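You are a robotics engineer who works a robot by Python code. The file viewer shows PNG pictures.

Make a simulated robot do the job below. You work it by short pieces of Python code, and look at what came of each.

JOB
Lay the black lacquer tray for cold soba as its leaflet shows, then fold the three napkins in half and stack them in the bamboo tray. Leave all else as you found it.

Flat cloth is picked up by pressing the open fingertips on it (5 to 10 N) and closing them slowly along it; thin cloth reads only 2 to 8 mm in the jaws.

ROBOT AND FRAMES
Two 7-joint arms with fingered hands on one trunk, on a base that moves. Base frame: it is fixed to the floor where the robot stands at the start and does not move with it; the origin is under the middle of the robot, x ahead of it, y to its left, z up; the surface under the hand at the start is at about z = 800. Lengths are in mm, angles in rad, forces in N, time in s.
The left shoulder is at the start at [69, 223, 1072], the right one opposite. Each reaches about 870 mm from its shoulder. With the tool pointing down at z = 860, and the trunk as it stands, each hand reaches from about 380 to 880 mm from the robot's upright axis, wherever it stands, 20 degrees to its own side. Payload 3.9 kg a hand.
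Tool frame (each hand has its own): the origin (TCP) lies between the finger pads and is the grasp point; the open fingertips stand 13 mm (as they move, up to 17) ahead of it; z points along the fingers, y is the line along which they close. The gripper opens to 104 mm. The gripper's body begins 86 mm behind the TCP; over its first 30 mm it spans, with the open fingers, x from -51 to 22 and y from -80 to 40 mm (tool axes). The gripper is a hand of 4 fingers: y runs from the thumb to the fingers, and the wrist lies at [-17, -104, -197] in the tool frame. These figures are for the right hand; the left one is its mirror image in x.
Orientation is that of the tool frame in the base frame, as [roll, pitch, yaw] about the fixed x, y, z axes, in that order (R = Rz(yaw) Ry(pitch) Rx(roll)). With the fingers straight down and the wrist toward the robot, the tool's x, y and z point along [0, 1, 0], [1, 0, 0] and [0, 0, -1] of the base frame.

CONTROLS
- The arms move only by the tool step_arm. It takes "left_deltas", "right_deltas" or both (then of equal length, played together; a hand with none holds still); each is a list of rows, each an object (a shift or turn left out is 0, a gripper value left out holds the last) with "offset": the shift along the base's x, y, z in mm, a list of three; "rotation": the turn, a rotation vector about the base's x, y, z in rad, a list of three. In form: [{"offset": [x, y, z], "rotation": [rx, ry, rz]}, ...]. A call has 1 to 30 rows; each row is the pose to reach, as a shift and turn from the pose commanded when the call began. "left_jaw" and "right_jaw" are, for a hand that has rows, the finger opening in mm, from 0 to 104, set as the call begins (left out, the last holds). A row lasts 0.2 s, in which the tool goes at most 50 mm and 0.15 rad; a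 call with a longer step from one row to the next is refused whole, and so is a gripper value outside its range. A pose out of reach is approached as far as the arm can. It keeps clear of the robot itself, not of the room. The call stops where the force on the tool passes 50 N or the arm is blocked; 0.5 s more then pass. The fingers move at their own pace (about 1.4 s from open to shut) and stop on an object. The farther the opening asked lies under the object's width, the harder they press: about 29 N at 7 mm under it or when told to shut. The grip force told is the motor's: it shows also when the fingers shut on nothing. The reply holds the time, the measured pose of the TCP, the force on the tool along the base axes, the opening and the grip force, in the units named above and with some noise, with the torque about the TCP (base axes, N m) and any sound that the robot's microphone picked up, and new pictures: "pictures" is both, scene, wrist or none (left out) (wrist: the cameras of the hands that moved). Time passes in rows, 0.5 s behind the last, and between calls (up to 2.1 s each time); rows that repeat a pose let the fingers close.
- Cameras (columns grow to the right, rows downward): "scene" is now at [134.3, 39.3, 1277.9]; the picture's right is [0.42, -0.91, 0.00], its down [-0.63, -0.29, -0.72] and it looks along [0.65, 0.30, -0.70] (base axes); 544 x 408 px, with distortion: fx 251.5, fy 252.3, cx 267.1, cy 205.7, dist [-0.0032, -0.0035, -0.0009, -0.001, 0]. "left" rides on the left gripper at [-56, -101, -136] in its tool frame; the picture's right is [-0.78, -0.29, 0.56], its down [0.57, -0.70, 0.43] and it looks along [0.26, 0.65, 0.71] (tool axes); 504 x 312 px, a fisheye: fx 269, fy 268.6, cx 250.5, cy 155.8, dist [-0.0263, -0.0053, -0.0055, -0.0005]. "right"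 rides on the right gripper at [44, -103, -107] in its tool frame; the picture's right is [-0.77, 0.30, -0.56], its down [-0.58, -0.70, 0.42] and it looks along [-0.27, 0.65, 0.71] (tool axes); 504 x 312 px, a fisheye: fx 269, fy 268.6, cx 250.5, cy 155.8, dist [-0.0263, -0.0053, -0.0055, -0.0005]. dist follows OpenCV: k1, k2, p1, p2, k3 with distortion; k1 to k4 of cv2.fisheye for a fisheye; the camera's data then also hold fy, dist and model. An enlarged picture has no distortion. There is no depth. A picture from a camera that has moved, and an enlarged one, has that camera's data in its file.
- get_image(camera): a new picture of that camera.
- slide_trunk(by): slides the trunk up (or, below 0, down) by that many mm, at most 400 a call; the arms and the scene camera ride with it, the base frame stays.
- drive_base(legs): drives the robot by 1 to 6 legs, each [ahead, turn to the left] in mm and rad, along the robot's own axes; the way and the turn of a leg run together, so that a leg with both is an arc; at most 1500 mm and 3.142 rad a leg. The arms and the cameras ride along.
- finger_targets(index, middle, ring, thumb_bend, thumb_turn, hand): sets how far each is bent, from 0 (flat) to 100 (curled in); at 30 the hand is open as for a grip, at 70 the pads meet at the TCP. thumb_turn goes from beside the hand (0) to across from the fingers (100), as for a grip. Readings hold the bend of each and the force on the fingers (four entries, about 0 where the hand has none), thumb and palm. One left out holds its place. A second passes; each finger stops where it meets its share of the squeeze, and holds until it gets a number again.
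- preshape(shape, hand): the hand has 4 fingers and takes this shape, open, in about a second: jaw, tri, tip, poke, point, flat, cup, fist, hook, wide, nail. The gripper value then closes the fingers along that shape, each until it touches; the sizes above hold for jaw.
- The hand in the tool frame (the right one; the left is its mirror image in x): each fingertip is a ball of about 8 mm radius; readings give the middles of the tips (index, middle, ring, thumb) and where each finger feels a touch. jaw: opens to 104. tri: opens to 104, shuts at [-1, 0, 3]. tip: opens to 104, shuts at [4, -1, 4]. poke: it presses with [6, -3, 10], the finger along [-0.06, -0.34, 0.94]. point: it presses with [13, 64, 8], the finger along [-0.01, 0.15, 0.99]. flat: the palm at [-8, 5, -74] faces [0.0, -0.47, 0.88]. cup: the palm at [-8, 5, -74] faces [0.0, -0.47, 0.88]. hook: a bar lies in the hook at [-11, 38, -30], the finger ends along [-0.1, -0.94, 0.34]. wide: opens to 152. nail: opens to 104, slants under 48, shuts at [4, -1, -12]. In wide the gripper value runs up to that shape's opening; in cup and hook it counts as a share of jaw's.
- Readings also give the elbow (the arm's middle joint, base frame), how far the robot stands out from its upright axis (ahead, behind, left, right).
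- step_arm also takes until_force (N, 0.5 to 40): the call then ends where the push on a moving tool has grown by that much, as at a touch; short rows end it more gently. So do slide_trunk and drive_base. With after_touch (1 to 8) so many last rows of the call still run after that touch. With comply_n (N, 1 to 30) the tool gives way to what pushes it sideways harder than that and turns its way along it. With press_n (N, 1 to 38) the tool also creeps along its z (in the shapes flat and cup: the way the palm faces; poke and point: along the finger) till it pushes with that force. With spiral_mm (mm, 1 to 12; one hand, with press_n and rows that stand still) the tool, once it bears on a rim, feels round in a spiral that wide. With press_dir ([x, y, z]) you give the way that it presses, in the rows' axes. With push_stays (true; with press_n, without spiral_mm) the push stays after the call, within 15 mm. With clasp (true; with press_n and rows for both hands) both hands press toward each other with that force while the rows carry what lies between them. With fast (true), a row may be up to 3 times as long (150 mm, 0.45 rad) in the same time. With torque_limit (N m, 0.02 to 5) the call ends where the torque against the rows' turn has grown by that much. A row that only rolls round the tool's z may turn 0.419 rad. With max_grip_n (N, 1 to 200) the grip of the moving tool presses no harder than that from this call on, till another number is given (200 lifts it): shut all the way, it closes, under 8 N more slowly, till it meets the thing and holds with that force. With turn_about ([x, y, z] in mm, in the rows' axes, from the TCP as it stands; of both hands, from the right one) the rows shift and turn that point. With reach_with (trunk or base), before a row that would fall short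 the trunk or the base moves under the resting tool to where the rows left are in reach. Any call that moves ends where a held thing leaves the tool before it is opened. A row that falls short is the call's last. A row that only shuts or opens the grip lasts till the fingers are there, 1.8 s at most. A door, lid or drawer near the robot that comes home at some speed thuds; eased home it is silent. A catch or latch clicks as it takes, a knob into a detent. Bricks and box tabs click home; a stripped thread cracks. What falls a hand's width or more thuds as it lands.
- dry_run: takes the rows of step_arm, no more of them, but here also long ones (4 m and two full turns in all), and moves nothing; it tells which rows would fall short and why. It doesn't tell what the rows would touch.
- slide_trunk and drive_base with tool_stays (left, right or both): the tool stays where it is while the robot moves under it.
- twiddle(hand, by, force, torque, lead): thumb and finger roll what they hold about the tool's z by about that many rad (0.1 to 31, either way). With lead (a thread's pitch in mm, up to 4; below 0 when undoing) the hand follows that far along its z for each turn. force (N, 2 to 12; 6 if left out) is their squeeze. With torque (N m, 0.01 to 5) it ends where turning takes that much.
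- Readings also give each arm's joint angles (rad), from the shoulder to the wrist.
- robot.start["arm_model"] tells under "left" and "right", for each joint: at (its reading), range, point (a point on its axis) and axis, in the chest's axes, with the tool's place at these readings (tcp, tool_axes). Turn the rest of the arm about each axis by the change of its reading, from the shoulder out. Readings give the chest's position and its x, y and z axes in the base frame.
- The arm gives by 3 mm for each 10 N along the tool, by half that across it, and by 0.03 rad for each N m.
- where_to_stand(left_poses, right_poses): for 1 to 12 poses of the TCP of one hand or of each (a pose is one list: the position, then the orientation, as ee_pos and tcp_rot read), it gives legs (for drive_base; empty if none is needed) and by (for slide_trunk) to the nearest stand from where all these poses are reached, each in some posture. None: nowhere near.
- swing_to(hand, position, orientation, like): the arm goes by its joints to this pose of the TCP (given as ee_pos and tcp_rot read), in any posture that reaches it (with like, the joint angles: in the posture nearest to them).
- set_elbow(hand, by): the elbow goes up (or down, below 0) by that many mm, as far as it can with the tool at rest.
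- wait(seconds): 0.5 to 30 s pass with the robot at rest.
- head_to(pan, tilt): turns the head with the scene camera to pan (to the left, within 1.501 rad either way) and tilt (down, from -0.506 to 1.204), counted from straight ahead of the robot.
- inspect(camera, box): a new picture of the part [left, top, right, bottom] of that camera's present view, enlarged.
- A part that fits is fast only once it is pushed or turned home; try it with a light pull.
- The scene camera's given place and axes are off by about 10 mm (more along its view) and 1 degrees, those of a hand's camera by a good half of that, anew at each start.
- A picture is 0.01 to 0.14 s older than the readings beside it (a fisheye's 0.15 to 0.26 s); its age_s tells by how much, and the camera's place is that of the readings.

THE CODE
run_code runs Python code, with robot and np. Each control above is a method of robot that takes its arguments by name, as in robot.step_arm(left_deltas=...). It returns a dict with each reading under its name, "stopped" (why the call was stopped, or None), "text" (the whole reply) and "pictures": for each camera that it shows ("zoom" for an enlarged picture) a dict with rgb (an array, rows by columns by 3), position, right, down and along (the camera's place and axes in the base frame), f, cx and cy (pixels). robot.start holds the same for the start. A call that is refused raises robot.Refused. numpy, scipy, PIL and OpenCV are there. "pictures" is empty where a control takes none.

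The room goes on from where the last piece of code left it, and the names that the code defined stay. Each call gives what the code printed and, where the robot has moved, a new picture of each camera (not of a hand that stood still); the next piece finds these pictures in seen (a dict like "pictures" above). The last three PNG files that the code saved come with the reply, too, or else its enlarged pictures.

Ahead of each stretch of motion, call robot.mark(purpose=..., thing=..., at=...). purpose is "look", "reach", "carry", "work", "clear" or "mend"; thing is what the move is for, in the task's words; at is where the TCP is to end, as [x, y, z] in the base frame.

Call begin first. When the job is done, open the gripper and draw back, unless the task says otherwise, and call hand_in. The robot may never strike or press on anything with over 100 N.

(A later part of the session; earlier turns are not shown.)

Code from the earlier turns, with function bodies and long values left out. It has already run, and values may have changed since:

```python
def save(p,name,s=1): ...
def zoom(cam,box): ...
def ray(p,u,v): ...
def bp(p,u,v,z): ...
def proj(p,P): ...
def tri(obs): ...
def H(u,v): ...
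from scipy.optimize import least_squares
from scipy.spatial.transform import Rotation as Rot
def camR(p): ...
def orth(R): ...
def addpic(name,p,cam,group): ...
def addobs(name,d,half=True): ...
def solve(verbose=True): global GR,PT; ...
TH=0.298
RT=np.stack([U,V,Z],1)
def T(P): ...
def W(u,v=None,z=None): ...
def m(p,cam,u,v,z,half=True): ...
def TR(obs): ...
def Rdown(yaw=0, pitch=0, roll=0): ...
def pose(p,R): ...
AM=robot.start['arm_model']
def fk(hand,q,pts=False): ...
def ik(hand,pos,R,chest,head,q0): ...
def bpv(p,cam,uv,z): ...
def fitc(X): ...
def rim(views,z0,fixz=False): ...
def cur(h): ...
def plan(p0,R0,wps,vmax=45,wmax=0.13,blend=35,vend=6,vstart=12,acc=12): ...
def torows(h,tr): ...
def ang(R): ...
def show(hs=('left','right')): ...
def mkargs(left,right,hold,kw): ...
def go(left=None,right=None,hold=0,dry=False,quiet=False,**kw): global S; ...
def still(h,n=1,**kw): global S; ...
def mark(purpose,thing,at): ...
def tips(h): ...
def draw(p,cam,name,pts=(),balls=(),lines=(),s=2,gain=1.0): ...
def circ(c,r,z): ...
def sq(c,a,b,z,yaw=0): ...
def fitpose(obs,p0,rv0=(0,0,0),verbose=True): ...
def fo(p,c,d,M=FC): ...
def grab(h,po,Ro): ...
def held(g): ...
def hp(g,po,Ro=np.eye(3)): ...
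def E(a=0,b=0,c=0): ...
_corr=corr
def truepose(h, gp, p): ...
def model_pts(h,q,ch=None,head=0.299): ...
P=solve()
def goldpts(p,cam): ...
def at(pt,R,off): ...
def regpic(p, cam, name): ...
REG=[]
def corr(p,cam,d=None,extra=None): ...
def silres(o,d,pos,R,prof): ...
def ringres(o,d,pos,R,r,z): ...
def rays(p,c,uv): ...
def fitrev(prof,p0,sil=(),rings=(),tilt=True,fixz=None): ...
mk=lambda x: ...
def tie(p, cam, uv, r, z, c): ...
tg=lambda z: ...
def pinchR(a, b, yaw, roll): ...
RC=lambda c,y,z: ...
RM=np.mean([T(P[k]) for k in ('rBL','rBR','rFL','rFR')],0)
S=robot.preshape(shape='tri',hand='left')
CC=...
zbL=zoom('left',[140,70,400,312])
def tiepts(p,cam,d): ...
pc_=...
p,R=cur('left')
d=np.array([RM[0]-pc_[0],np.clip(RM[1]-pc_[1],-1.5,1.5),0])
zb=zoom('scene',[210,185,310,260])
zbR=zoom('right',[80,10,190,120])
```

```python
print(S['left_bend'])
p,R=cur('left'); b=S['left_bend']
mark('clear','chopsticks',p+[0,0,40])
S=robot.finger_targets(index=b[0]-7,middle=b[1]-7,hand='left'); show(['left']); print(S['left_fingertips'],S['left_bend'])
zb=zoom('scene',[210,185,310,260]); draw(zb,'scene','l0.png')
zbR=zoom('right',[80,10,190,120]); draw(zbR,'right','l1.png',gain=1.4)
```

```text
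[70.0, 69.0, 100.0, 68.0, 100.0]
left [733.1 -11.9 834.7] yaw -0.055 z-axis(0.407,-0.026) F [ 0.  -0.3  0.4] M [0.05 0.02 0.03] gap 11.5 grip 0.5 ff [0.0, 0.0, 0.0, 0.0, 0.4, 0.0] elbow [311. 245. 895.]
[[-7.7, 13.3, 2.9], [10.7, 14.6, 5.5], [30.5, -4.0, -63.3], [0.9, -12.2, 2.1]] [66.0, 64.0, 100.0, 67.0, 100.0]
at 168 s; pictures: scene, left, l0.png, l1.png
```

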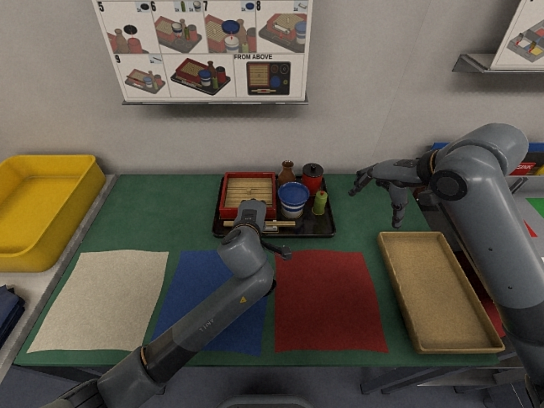

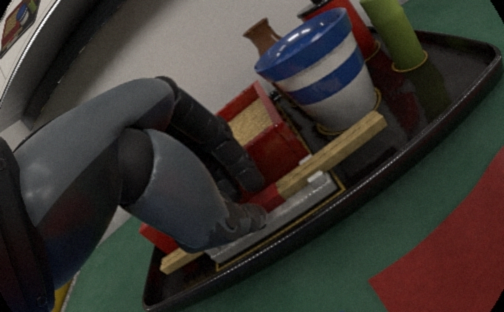

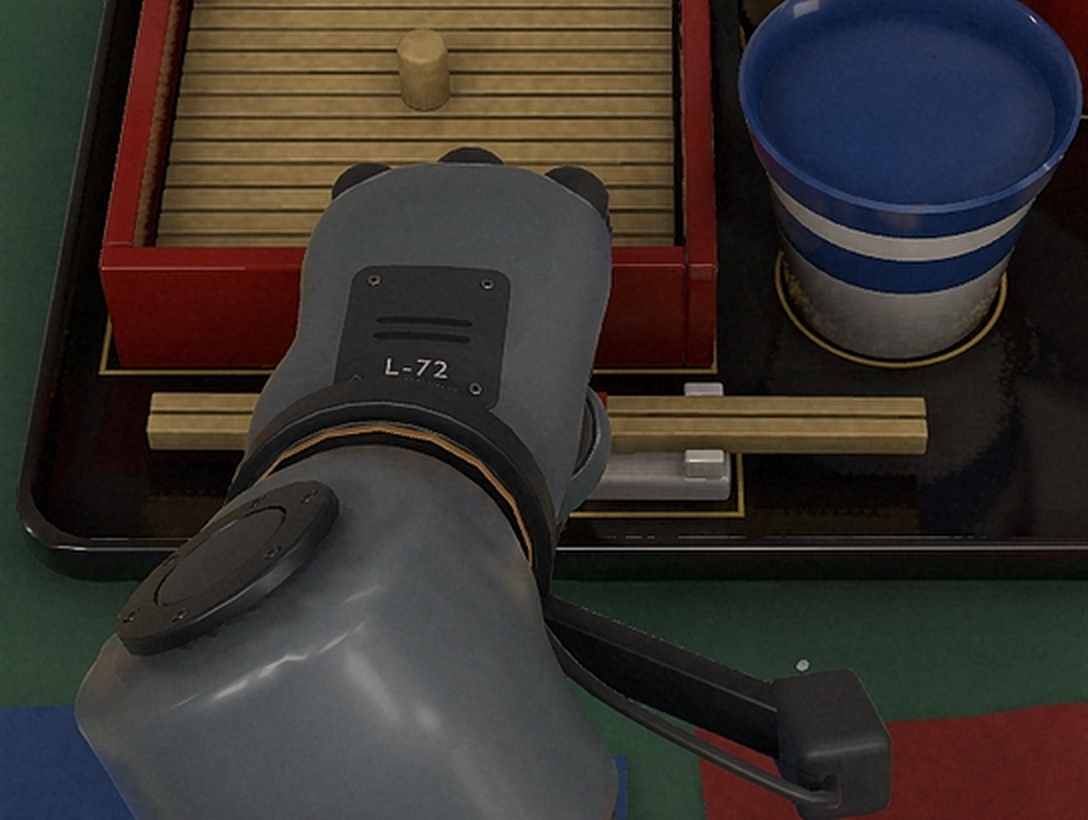

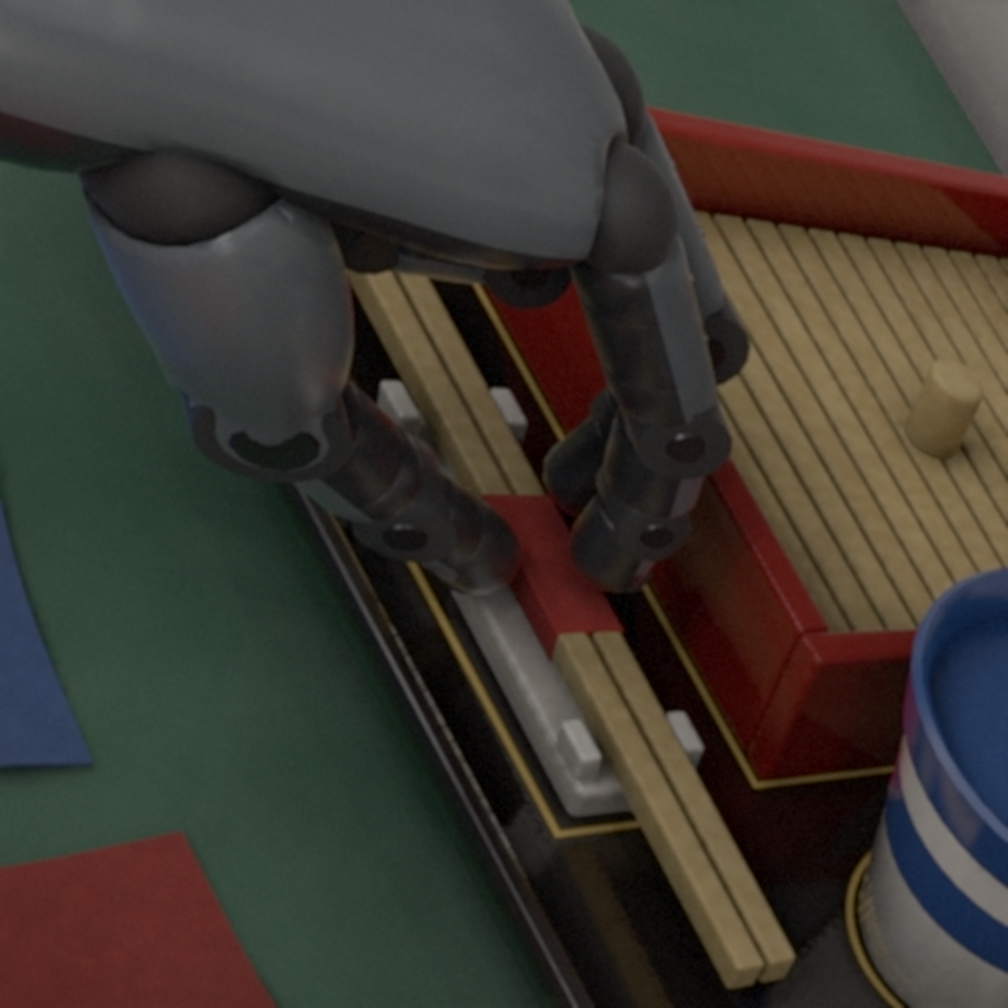

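```python
p,R=cur('left')
mark('clear','chopsticks',(650,130,960))
go(left=[(p+[-3,0,45],None),((650,130,960),Rdown(-0.9))],blend=20,vstart=5,acc=9)
zt=zoom('scene',[205,150,345,255]); save(zt,'l0.png',2)
zbR=zoom('right',[80,0,300,210]); draw(zbR,'right','l1.png',gain=1.4)
zbL=zoom('left',[160,0,370,200]); draw(zbL,'left','l2.png',gain=1.2)
```

```text
left [649.1 130.1 959.9] yaw -0.904 z-axis(0.004,-0.008) F [ 0.5 -0.3 -0.3] M [ 0.02  0.06 -0.03] gap 14.0 grip 0.1 ff [0.0, 0.0, 0.0, 0.1, 0.1, 0.0] elbow [341. 395. 984.]
["left joints allow a turn about the tool's z of: [3.491, -1.396]"]
at 172 s; pictures: scene, left, l0.png, l1.png, l2.png
```

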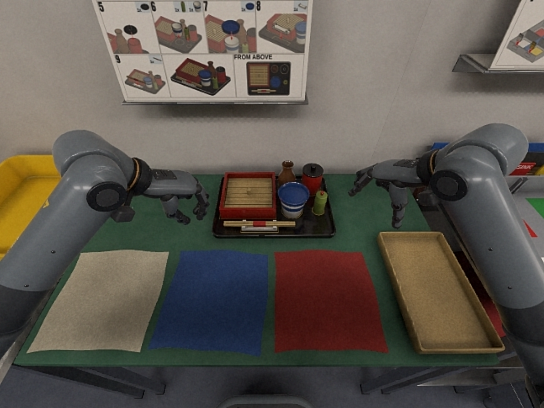

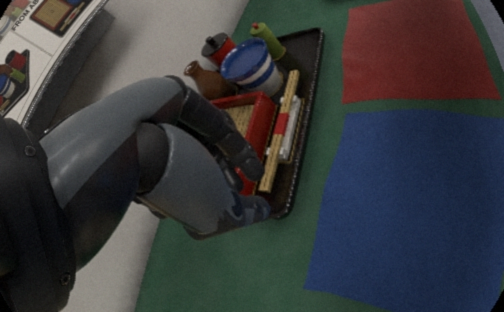

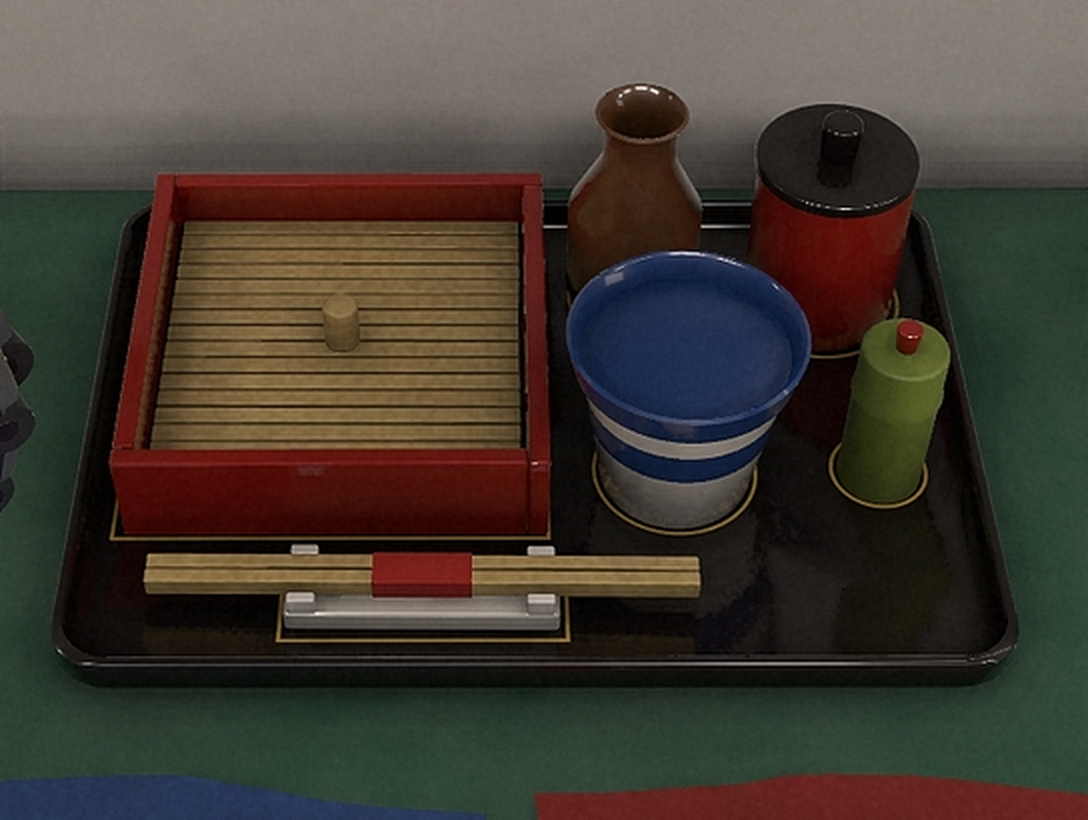

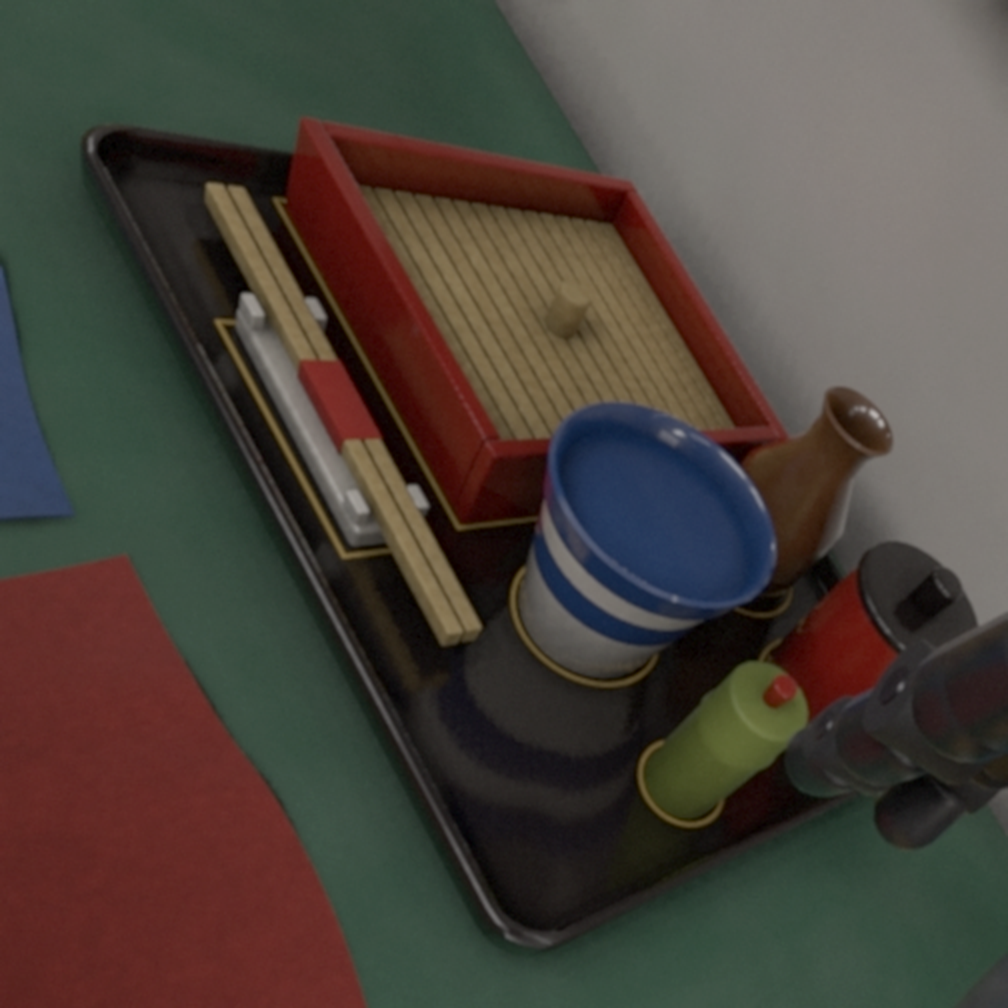

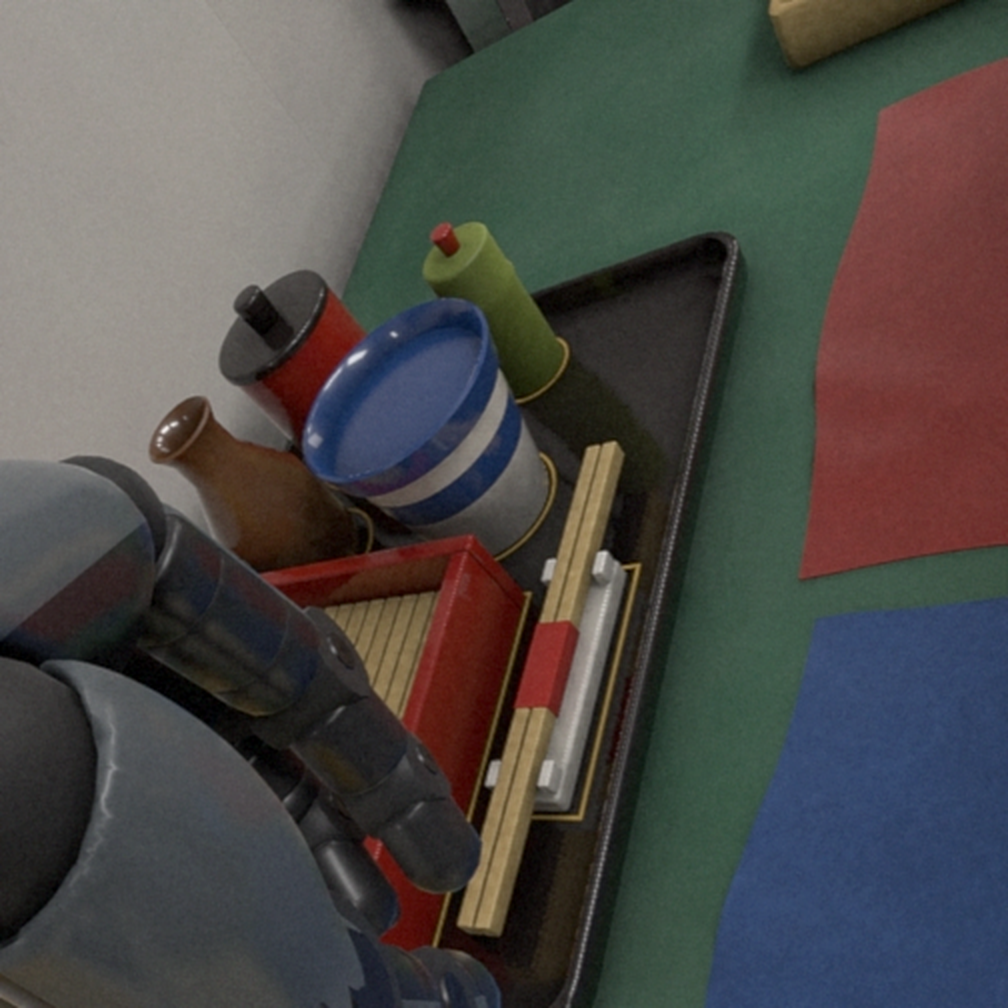

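```python
r=robot.get_image(camera='scene'); P0=r['pictures']['scene']
save(P0,'s0.png',2)
show(['left','right'])
```

```text
left [649.1 130.1 959.9] yaw -0.904 z-axis(0.004,-0.008) F [ 0.5 -0.3 -0.3] M [ 0.02  0.06 -0.03] gap 14.0 grip 0.1 ff [0.0, 0.0, 0.0, 0.1, 0.1, 0.0] elbow [341. 395. 984.]
right [ 670.3 -270.3  970.4] yaw 0.557 z-axis(0.004,0.001) F [-0.1  0.   0.1] M [ 0.    0.   -0.01] gap 94.3 grip 0.1 ff [0.0, 0.0, 0.1, 0.0, 0.0, 0.0] elbow [ 316. -441.  969.]
["left joints allow a turn about the tool's z of: [3.491, -1.396]"]
at 172 s; pictures: s0.png
```

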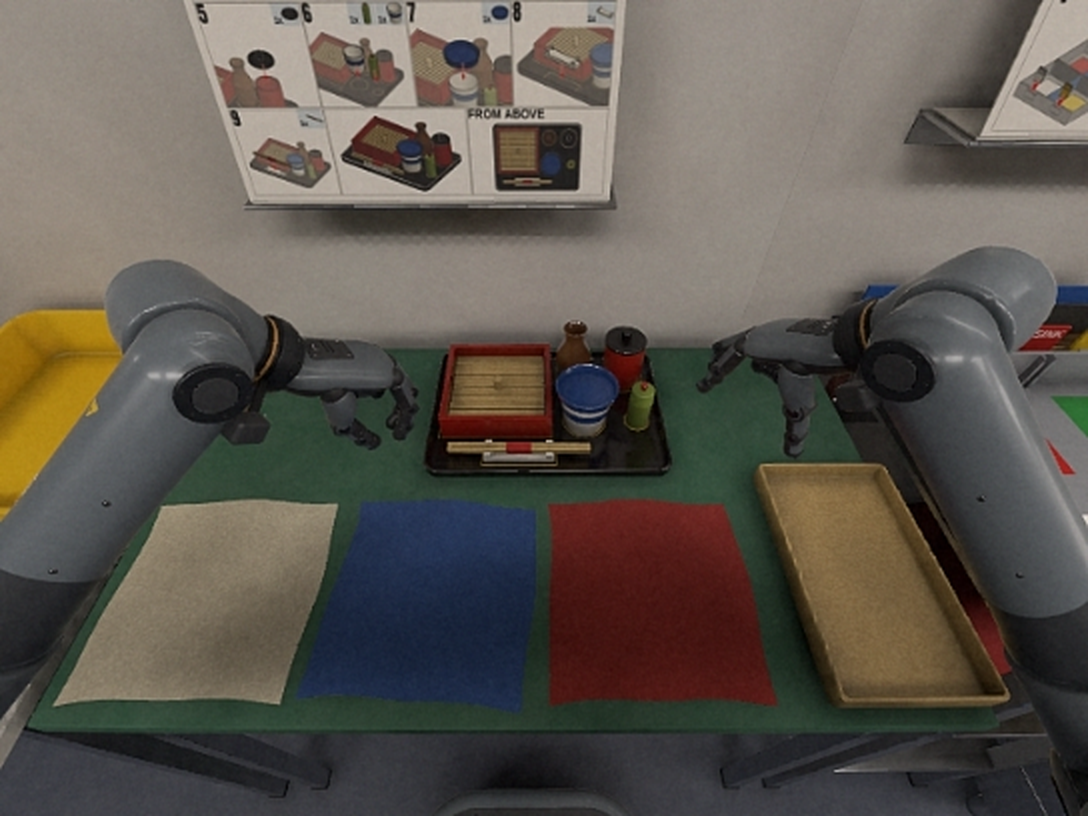

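```python
Zr=zoom('scene',(262,240,402,365)); save(Zr,'zr.png',2)
Zt=zoom('scene',(365,220,515,365)); save(Zt,'zt.png',2)
print(Zr['rgb'].shape,Zt['rgb'].shape)
print({k:(v if not isinstance(v,(dict,str)) else '..') for k,v in S.items()})
```

```text
(410, 544, 3) (410, 544, 3)
{'stopped': None, 'text': '..', 'time': 171.5, 'left_ee_pos': [582.3, 314.9, 959.9], 'left_tcp_rot': [3.133, 0.002, 0.965], 'left_wrist_force': [0.6, -0.1, -0.3], 'left_torque': [0.0, 0.06, -0.03], 'left_finger_gap': 14.0, 'left_grasp_force': 0.1, 'left_shape': '..', 'left_bend': [64.0, 62.0, 100.0, 67.0, 100.0], 'left_finger forces': [0.0, 0.0, 0.0, 0.1, 0.1, 0.0], 'left_fingertips': [[-8.6, 17.2, 3.0], [11.9, 17.5, 3.3], [30.5, -4.0, -63.3], [0.6, -11.1, 1.6]], 'left_joint angles': [0.269, 0.796, -0.204, 2.337, 1.082, -1.487, -0.023], 'left_elbow': [210.1, 477.9, 983.9], 'right_ee_pos': [720.1, -61.6, 970.4], 'right_tcp_rot': [3.138, 0.001, 2.426], 'right_wrist_force': [-0.1, 0.0, 0.1], 'right_torque': [0.0, 0.0, -0.01], 'right_finger_gap': 94.3, 'right_grasp_force': 0.1, 'right_shape': '..', 'right_bend': [32.0, 31.0, 95.0, 36.0, 97.0], 'right_finger forces': [0.0, 0.0, 0.1, 0.0, 0.0, 0.0], 'right_fingertips': [[12.2, 54.7, 4.3], [-11.5, 57.7, 3.9], [-30.0, -6.9, -53.7], [0.2, -59.6, 1.6]], 'right_joint angles': [0.169, 0.742, 0.005, 2.307, 0.939, -1.578, 0.08], 'right_elbow': [431.8, -329.1, 968.9], "left joints allow a turn about the tool's z of": [3.491, -1.396], 'trunk travel left (down, up)': [-626.0, 314.0], 'robot x, y, heading': [170.1, 25.5, 0.297], 'stands out': [580.0, 240.0, 500.0, 490.0], 'chest position': [169.7, 25.2, 1173.7], 'chest axes': [[0.9555, 0.2949, -0.0001], [-0.2949, 0.9555, 0.0], [0.0001, 0.0, 1.0]], 'head pan, tilt': [0.002, 0.85], 'pictures': '..'}
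at 172 s; pictures: zr.png, zt.png
```

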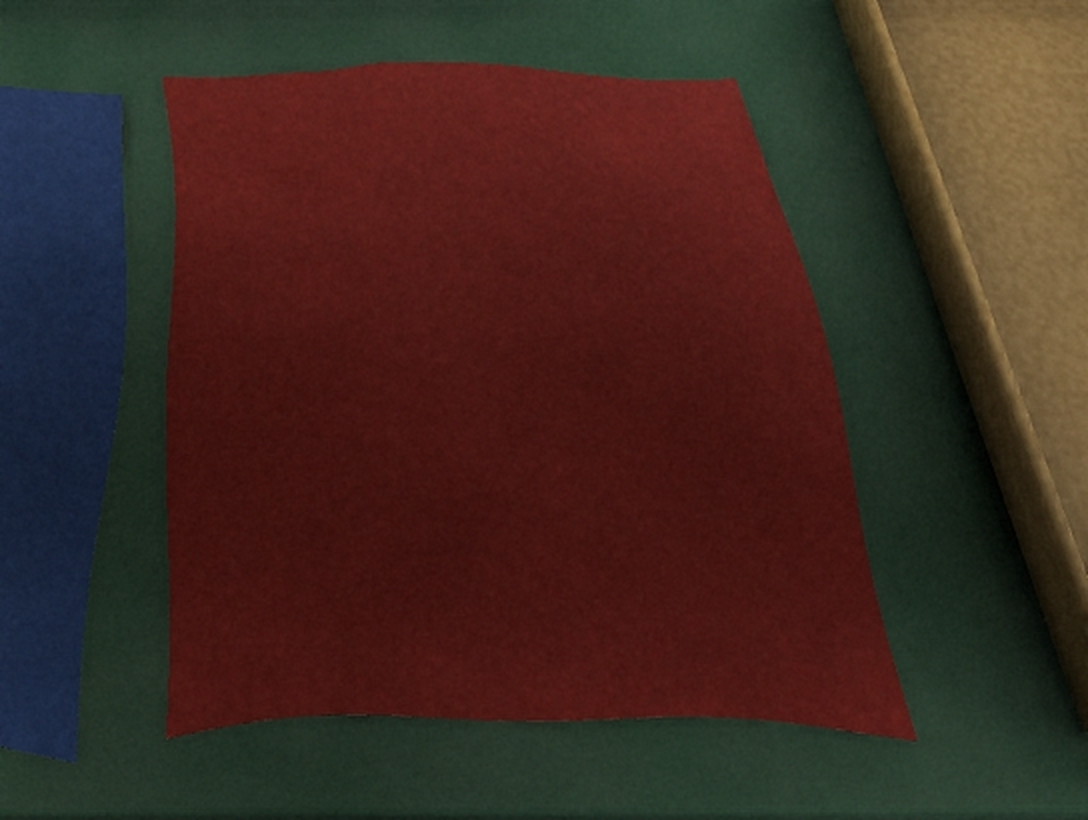

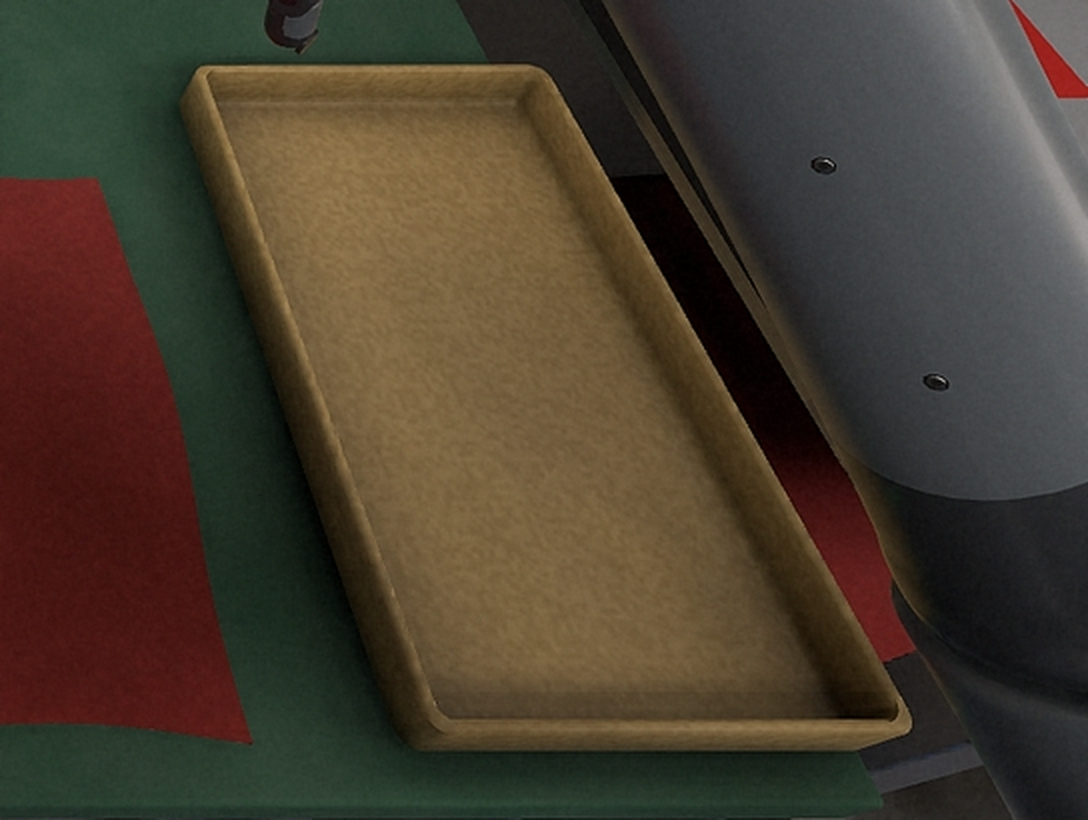

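```python
for z in (801,806):
    print('red',z,[tuple(m(Zr,'scene',u,v,z)[:2]) for u,v in [(164,77),(400,62),(736,80),(830,345),(916,741),(540,720),(167,739),(167,400)]])
for z in (825,830,835):
    print('rim',z,[tuple(m(Zt,'scene',u,v,z)[:2]) for u,v in [(198,66),(548,66),(914,730),(436,735)]])
print('base',[tuple(m(Zt,'scene',u,v,801)[:2]) for u,v in [(178,103),(410,751),(862,751),(300,440)]])
print('floor',[tuple(m(Zt,'scene',u,v,805)[:2]) for u,v in [(222,101),(520,101),(830,690)]])
Zb=zoom('scene',(140,240,280,365)); save(Zb,'zb.png',2)
Zw=zoom('scene',(20,240,180,365)); save(Zw,'zw.png',2)
```

```text
red 801 [(np.float64(659.3), np.float64(-53.0)), (np.float64(665.7), np.float64(-150.3)), (np.float64(656.3), np.float64(-286.2)), (np.float64(545.7), np.float64(-292.0)), (np.float64(419.5), np.float64(-281.7)), (np.float64(425.9), np.float64(-165.6)), (np.float64(421.4), np.float64(-48.3)), (np.float64(527.3), np.float64(-50.9))]
red 806 [(np.float64(656.3), np.float64(-52.8)), (np.float64(662.7), np.float64(-149.3)), (np.float64(653.3), np.float64(-284.0)), (np.float64(543.6), np.float64(-289.8)), (np.float64(418.5), np.float64(-279.6)), (np.float64(424.9), np.float64(-164.5)), (np.float64(420.4), np.float64(-48.2)), (np.float64(525.4), np.float64(-50.8))]
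rim 825 [(np.float64(704.7), np.float64(-340.6)), (np.float64(703.4), np.float64(-510.8)), (np.float64(417.7), np.float64(-505.2)), (np.float64(417.2), np.float64(-336.9))]
rim 830 [(np.float64(701.1), np.float64(-337.9)), (np.float64(699.9), np.float64(-506.5)), (np.float64(416.7), np.float64(-501.0)), (np.float64(416.2), np.float64(-334.2))]
rim 835 [(np.float64(697.6), np.float64(-335.1)), (np.float64(696.3), np.float64(-502.2)), (np.float64(415.7), np.float64(-496.8)), (np.float64(415.2), np.float64(-331.5))]
base [(np.float64(699.4), np.float64(-337.0)), (np.float64(416.9), np.float64(-338.4)), (np.float64(415.9), np.float64(-502.3)), (np.float64(530.7), np.float64(-338.4))]
floor [(np.float64(697.7), np.float64(-357.0)), (np.float64(696.7), np.float64(-504.1)), (np.float64(435.0), np.float64(-499.5))]
at 172 s; pictures: zb.png, zw.png
```

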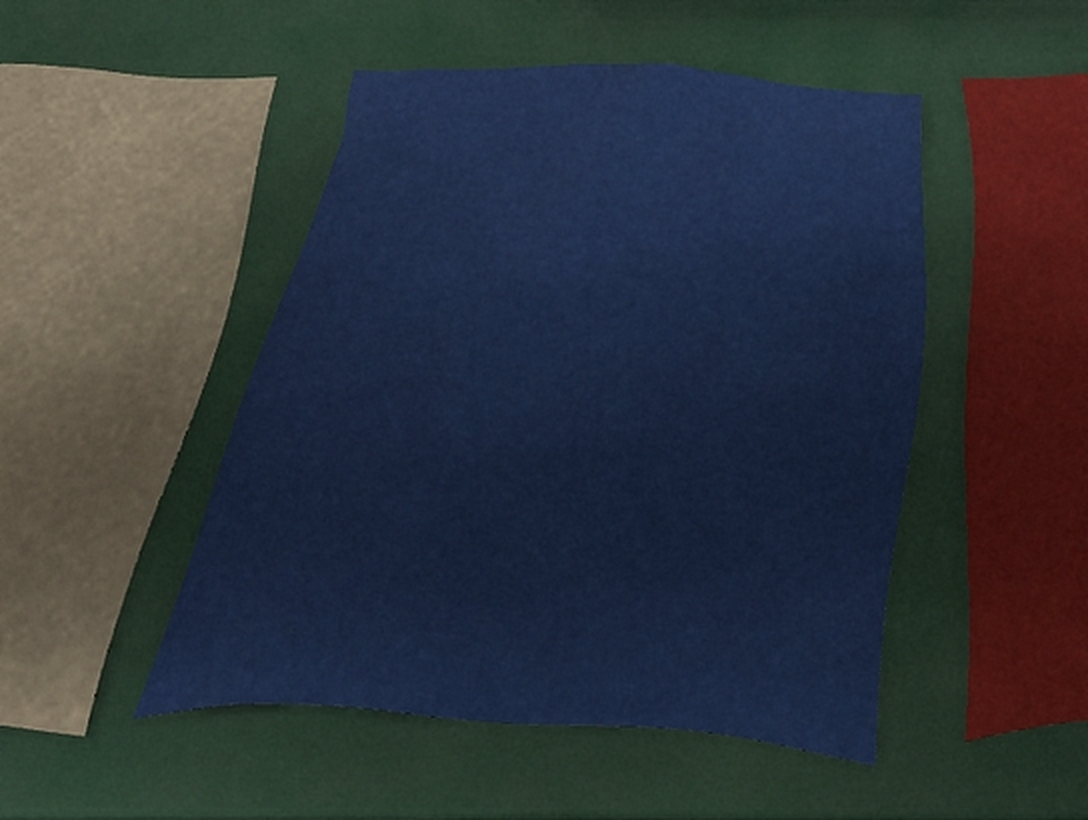

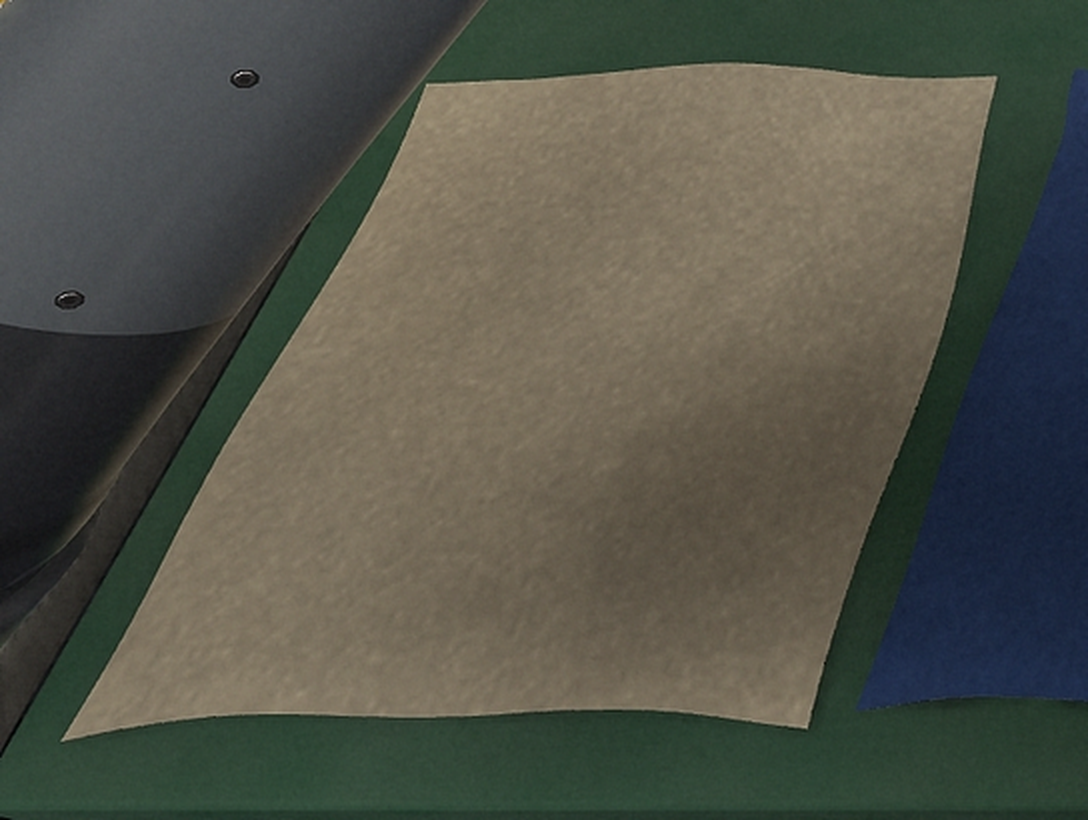

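```python
NB=[m(Zb,'scene',u,v,802)[:2] for u,v in [(354,70),(921,95),(875,765),(134,718)]]
NW=[m(Zw,'scene',u,v,802)[:2] for u,v in [(426,85),(997,76),(808,729),(61,741)]]
NR=[m(Zr,'scene',u,v,802)[:2] for u,v in [(164,77),(736,80),(916,741),(167,739)]]
for n,N in (('red',NR),('blue',NB),('white',NW)):
    N=np.array(N); print(n,N.tolist(),'sides',[round(float(np.linalg.norm(N[i]-N[(i+1)%4])),1) for i in range(4)],'far mid',(N[0]+N[1])/2,'near mid',(N[2]+N[3])/2)
def RL(lean,yaw=0): return Rdown(-np.pi/2+yaw,lean)
def RR(lean,yaw=0): return Rdown(np.pi/2+yaw,-lean)
def seq(uL,uR,wps):
    return dict(left_deltas=torows('left',[(np.array([uL+du,v,z]),RL(l)) for du,v,z,l in wps]),right_deltas=torows('right',[(np.array([uR+du,v,z]),RR(l)) for du,v,z,l in wps]))
tray=[(18,-420,945,.3),(18,-490,930,.3),(18,-470,890,.3),(18,-400,828,.3),(18,-380,900,.2)]
wps=[(0,-167,900,0),(0,-167,816,0),(0,-167,945,0)]+tray+[(0,85,900,0),(0,85,816,0),(0,85,945,0)]+tray+[(0,344,900,0),(0,344,816,0),(0,344,945,0)]+tray
for uL,uR in ((455,620),(620,455)):
    try:
        r=robot.dry_run(**seq(uL,uR,wps)); print(uL,uR,r['text'])
    except Exception as e:
        print('ref',e)
        for w in (wps[:8],[wps[0]]+wps[16:]):
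            r=robot.dry_run(**seq(uL,uR,w)); print(uL,uR,r['text'])
```

```text
red [[658.7, -52.9], [655.7, -285.8], [419.3, -281.3], [421.2, -48.3]] sides [232.9, 236.4, 233.0, 237.5] far mid [ 657.2  -169.35] near mid [ 420.25 -164.8 ]
blue [[663.9, 196.0], [650.6, -35.6], [415.0, -19.9], [429.2, 212.8]] sides [232.0, 236.1, 233.1, 235.3] far mid [657.25  80.2 ] near mid [422.1   96.45]
white [[658.3, 460.6], [660.9, 227.1], [424.2, 226.4], [422.2, 460.1]] sides [233.5, 236.7, 233.7, 236.1] far mid [659.6  343.85] near mid [423.2  343.25]
ref row 20 goes too far
455 620 left hand would fall short: row 5, 6 (row 5: the arm would meet the robot's body; short by 19.0 mm and 0.0 rad; another posture of the arm reaches the last pose; with reach_with the robot looks for a place from which the rows are in reach)
left fingertips at the last pose, as now bent (base frame): [[562.0, -243.0, 900.0], [580.0, -238.0, 900.0], [588.0, -199.0, 962.0], [562.0, -214.0, 896.0]]
right fingertips at the last pose, as now bent (base frame): [[694.0, -128.0, 885.0], [715.0, -119.0, 885.0], [749.0, -163.0, 954.0], [738.0, -231.0, 911.0]]
455 620 left hand would fall short: row 2, 6, 7 (row 2: joint 3, 4 at its end (1 is at the shoulder); short by 341.0 mm and 0.0 rad; another posture of the arm reaches the last pose; with reach_with the robot looks for a place from which the rows are in reach)
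right hand would fall short: row 2, 3, 4 (row 2: the arm would meet the robot's body; short by 5.0 mm and 0.0 rad; another posture of the arm reaches the last pose; with reach_with the robot looks for a place from which the rows are in reach)
left fingertips at the last pose, as now bent (base frame): [[562.0, -243.0, 900.0], [580.0, -238.0, 900.0], [588.0, -199.0, 962.0], [562.0, -214.0, 896.0]]
right fingertips at the last pose, as now bent (base frame): [[694.0, -128.0, 885.0], [715.0, -119.0, 885.0], [749.0, -163.0, 954.0], [738.0, -231.0, 911.0]]
ref row 20 goes too far
620 455 left hand would fall short: row 5, 6, 7 (row 5: the arm would meet the robot's body; short by 55.0 mm and 0.0 rad; the last pose is in reach with the trunk moved by -300.0 mm; with reach_with the robot looks for a place from which the rows are in reach)
right hand would fall short: row 1, 3, 4 (row 1: joint 4, 5 at its end (1 is at the shoulder); short by 60.0 mm and 0.227 rad; another posture of the arm reaches the last pose; with reach_with the robot looks for a place from which the rows are in reach)
left fingertips at the last pose, as now bent (base frame): [[719.0, -194.0, 900.0], [738.0, -190.0, 900.0], [746.0, -151.0, 962.0], [720.0, -165.0, 896.0]]
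right fingertips at the last pose, as now bent (base frame): [[536.0, -177.0, 885.0], [558.0, -167.0, 885.0], [591.0, -212.0, 954.0], [580.0, -280.0, 911.0]]
620 455 left hand would fall short: row 6, 7, 8 (row 6: the arm would meet the robot's body; short by 57.0 mm and 0.0 rad; the last pose is in reach with the trunk moved by -300.0 mm; with reach_with the robot looks for a place from which the rows are in reach)
right hand would fall short: row 1, 2, 3, 4, 5 (row 1: joint 4, 5 at its end (1 is at the shoulder); short by 60.0 mm and 0.227 rad; another posture of the arm reaches the last pose; with reach_with the robot looks for a place from which the rows are in reach)
left fingertips at the last pose, as now bent (base frame): [[719.0, -194.0, 900.0], [738.0, -190.0, 900.0], [746.0, -151.0, 962.0], [720.0, -165.0, 896.0]]
right fingertips at the last pose, as now bent (base frame): [[536.0, -177.0, 885.0], [558.0, -167.0, 885.0], [591.0, -212.0, 954.0], [580.0, -280.0, 911.0]]
at 172 s; pictures: scene
```

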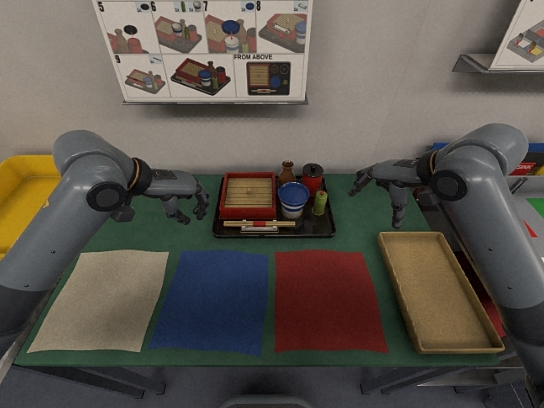

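```python
for h in ('left','right'):
    print(h,np.round(AM[h]['range'],2).tolist()); print(np.round(AM[h]['point'],0).tolist()); print(np.round(AM[h]['axis'],2).tolist()); print(AM[h]['at'])
def wts(poses):
    d={}
    for h,l in poses.items(): d[h+'_poses']=[pose(W(np.array(p,float)),R) for p,R in l]
    r=robot.where_to_stand(**d); return r['text']
trayL=lambda u:[((u,v,z),RL(l)) for du,v,z,l in tray]
trayR=lambda u:[((u,v,z),RR(l)) for du,v,z,l in tray]
print(wts(dict(left=trayL(473),right=trayR(638))))
print(wts(dict(left=trayL(473)+[((455,-167,816),RL(0)),((455,85,816),RL(0))],right=trayR(638)+[((620,-167,816),RR(0)),((620,85,816),RR(0))])))
print(wts(dict(left=trayL(473)+[((455,-167,816),RL(0)),((455,344,816),RL(0))],right=trayR(638)+[((620,-167,816),RR(0)),((620,344,816),RR(0))])))
```

```text
left [[-1.15, 2.97], [-0.4, 2.57], [-2.57, 2.57], [0.03, 2.51], [-2.86, 2.86], [-2.01, 2.01], [-3.0, 3.0]]
[[70.0, 153.0, 0.0], [69.0, 223.0, 0.0], [66.0, 304.0, -32.0], [82.0, 500.0, -88.0], [162.0, 481.0, -10.0], [323.0, 441.0, 164.0], [356.0, 441.0, 120.0]]
[[0.0, -0.96, -0.3], [1.0, 0.02, -0.05], [0.03, -0.93, 0.36], [0.64, -0.26, -0.72], [-0.6, 0.41, -0.68], [-0.33, -0.91, -0.25], [-0.6, 0.0, 0.8]]
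[-0.05236, 1.19677, 0.73496, 2.28097, 1.36415, -1.75022, 0.42795]
right [[-1.15, 2.97], [-0.4, 2.57], [-2.57, 2.57], [0.03, 2.51], [-2.86, 2.86], [-2.01, 2.01], [-3.0, 3.0]]
[[70.0, -154.0, 0.0], [90.0, -217.0, 19.0], [161.0, -267.0, 30.0], [340.0, -359.0, 68.0], [393.0, -266.0, 105.0], [402.0, -29.0, 135.0], [436.0, -29.0, 91.0]]
[[0.0, -0.96, 0.3], [-0.05, -0.3, -0.95], [0.81, -0.57, 0.13], [-0.3, -0.2, 0.93], [0.24, 0.93, 0.28], [-0.75, 0.36, -0.56], [0.6, -0.01, -0.8]]
[1.5214, 0.92485, -0.95417, 1.87605, -1.95459, 1.65876, -1.934]
legs: [[0.0, -1.571], [150.0, 0.0], [0.0, 1.571]]
by: 0.0
legs: [[0.0, -0.785], [106.1, 0.0], [0.0, 0.785]]
by: 100.0
legs: None
by: None
at 172 s; pictures: scene
```

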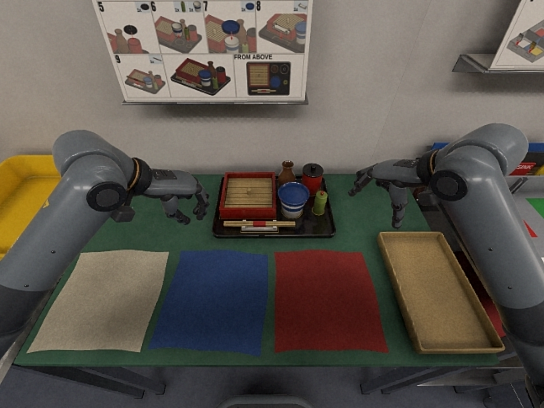

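```python
def wristof(h,p,R):
    off=np.array([-17 if h=='right' else 17,-104,-197.])
    return np.array(p,float)+RT.T@R@off
def gmargin(h,w,u0,v0,phi,cz):
    c,s=np.cos(phi),np.sin(phi); d=w-np.array([u0,v0,cz]); x=c*d[0]+s*d[1]-69; y=(-s*d[0]+c*d[1])*(1 if h=='left' else -1)-223; z=d[2]
    D=np.sqrt(x*x+y*y+z*z); mg=min(D-315,650-D)
    # crossing limit: elbow no farther than 165 across
    if np.arctan2(-y,x)>0.6:
        r=np.sqrt(295**2-165**2); e=np.array([x,z]); e=e/np.linalg.norm(e)*r
        mg=min(mg,353-np.sqrt((x-e[0])**2+(y+165)**2+(z-e[1])**2))
    return mg
def poses(opt,name,lean=0.3):
    uL,uR=(455,620) if opt=='A' else (620,455)
    if name=='tray': L=[(18,-420,945,lean),(18,-490,930,lean),(18,-400,828,lean)]
    else:
        v={'red':-167,'blue':88,'white':344}[name]; L=[(0,v,816,0),(0,v,900,0)]
    return [('left',wristof('left',(uL+du,v,z),RL(l))) for du,v,z,l in L]+[('right',wristof('right',(uR+du,v,z),RR(l))) for du,v,z,l in L]
PO={(o,n):poses(o,n) for o in 'AB' for n in ('tray','red','blue','white')}
import itertools
def best(o,names,u0s,v0s,phis,czs,k=4):
    res=[]
    for u0,v0,phi,cz in itertools.product(u0s,v0s,phis,czs):
        res.append((min(gmargin(h,w,u0,v0,phi,cz) for n in names for h,w in PO[o,n]),u0,v0,round(phi,2),cz))
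    res.sort(reverse=True); return [tuple(round(float(a),2) for a in r) for r in res[:k]]
phis=np.arange(-1.0,1.01,0.1)
for o in 'AB':
    for names in (('tray','red','blue','white'),('tray','red','blue'),('tray','red')):
        print(o,names,best(o,names,range(50,211,20),[-25],phis,range(1072,1380,50)))
for o in 'AB':
    for n in ('tray','red','blue','white'):
        print(o,n,[ (round(p,1),int(min(gmargin(h,w,170,-25,p,1172) for h,w in PO[o,n]))) for p in np.arange(-0.8,0.81,0.2).tolist()])
```

```text
A ('tray', 'red', 'blue', 'white') [(-36.26, 110.0, -25.0, -0.0, 1072.0), (-38.61, 130.0, -25.0, -0.0, 1172.0), (-39.04, 210.0, -25.0, 0.1, 1272.0), (-39.26, 190.0, -25.0, -0.0, 1272.0)]
A ('tray', 'red', 'blue') [(10.35, 170.0, -25.0, -0.2, 1372.0), (9.34, 110.0, -25.0, -0.2, 1322.0), (9.31, 170.0, -25.0, -0.3, 1372.0), (8.57, 190.0, -25.0, -0.2, 1372.0)]
A ('tray', 'red') [(51.03, 210.0, -25.0, -0.4, 1372.0), (49.4, 170.0, -25.0, -0.3, 1322.0), (46.63, 150.0, -25.0, -0.3, 1322.0), (42.77, 130.0, -25.0, -0.3, 1272.0)]
B ('tray', 'red', 'blue', 'white') [(-19.82, 210.0, -25.0, -0.2, 1272.0), (-25.09, 190.0, -25.0, -0.2, 1272.0), (-25.91, 170.0, -25.0, -0.2, 1222.0), (-27.37, 190.0, -25.0, -0.2, 1222.0)]
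B ('tray', 'red', 'blue') [(66.01, 190.0, -25.0, -0.7, 1372.0), (59.73, 150.0, -25.0, -0.7, 1322.0), (57.01, 90.0, -25.0, -0.6, 1072.0), (56.71, 90.0, -25.0, -0.6, 1122.0)]
B ('tray', 'red') [(76.69, 190.0, -25.0, -0.8, 1372.0), (75.58, 130.0, -25.0, -0.7, 1272.0), (74.94, 210.0, -25.0, -0.7, 1372.0), (74.73, 90.0, -25.0, -0.7, 1172.0)]
A tray [(-0.8, -19), (-0.6, 27), (-0.4, 72), (-0.2, 48), (-0.0, -12), (0.2, -72), (0.4, -125), (0.6, -163), (0.8, -167)]
A red [(-0.8, -127), (-0.6, -84), (-0.4, -40), (-0.2, 2), (-0.0, 42), (0.2, 50), (0.4, 17), (0.6, -4), (0.8, -11)]
A blue [(-0.8, -151), (-0.6, -156), (-0.4, -141), (-0.2, -110), (-0.0, -70), (0.2, -26), (0.4, 19), (0.6, 16), (0.8, -21)]
A white [(-0.8, -242), (-0.6, -190), (-0.4, -134), (-0.2, -76), (-0.0, -18), (0.2, 35), (0.4, 82), (0.6, 126), (0.8, 131)]
B tray [(-0.8, 122), (-0.6, 99), (-0.4, 53), (-0.2, 3), (-0.0, -54), (0.2, -115), (0.4, -177), (0.6, -236), (0.8, -284)]
B red [(-0.8, -9), (-0.6, 31), (-0.4, 19), (-0.2, -26), (-0.0, -69), (0.2, -106), (0.4, -132), (0.6, -141), (0.8, -130)]
B blue [(-0.8, -23), (-0.6, -12), (-0.4, 12), (-0.2, 48), (-0.0, 22), (0.2, -19), (0.4, -62), (0.6, -106), (0.8, -148)]
B white [(-0.8, -131), (-0.6, -123), (-0.4, -82), (-0.2, -28), (-0.0, 27), (0.2, 83), (0.4, 81), (0.6, 37), (0.8, -7)]
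at 172 s; pictures: none, as the robot has not moved
```

```python
def stand():
    x,y,hd=S['robot x, y, heading']; c=T(np.array([x,y,0.])); return c[0],c[1],hd-TH,S['chest position'][2]
def emu(p,R,st):
    u0,v0,phi,cz=st; a,b,ph0,c0=stand(); Q=Rot.from_euler('z',ph0-phi).as_matrix()
    return Q@(np.array(p,float)-[u0,v0,cz])+[a,b,c0],Q@R
def emurun(items):
    L=[emu((620+du,v,z),RL(l),st) for st,(du,v,z,l) in items]; Rr=[emu((455+du,v,z),RR(l),st) for st,(du,v,z,l) in items]
    r=robot.dry_run(left_deltas=torows('left',L),right_deltas=torows('right',Rr))
    return [l for l in r['text'].split('\n') if 'fingertips' not in l]
print(stand())
for st,stw in (((170,-25,-0.65,1322),(170,-25,0.1,1322)),((94,0,-0.6,1172),(94,0,0.0,1172)),((132,-13,-0.65,1272),(132,-13,0.05,1272))):
    tr=[(st,w) for w in tray]
    pick=lambda s,v,zz=945:[(s,(0,v,900,0)),(s,(0,v,816,0)),(s,(0,v,zz,0))]
    print(st)
    print(' red+blue',emurun(pick(st,-167)+tr+pick(st,88)+tr))
    print(' white',emurun(pick(st,88)[:1]+pick(stw,344,1000)+tr))
```

```text
(np.float64(170.08997577205722), np.float64(-25.566778089172512), -0.0010000000000000009, 1173.7)
(170, -25, -0.65, 1322)
 red+blue ['every row is in reach']
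 white ["right hand would fall short: row 3 (row 3: the arm would meet the robot's body; short by 21.0 mm and 0.0 rad; another posture of the arm reaches the last pose; with reach_with the robot looks for a place from which the rows are in reach)"]
(94, 0, -0.6, 1172)
 red+blue ['every row is in reach']
 white ['every row is in reach']
(132, -13, -0.65, 1272)
 red+blue ['every row is in reach']
 white ['every row is in reach']
at 172 s; pictures: scene
```

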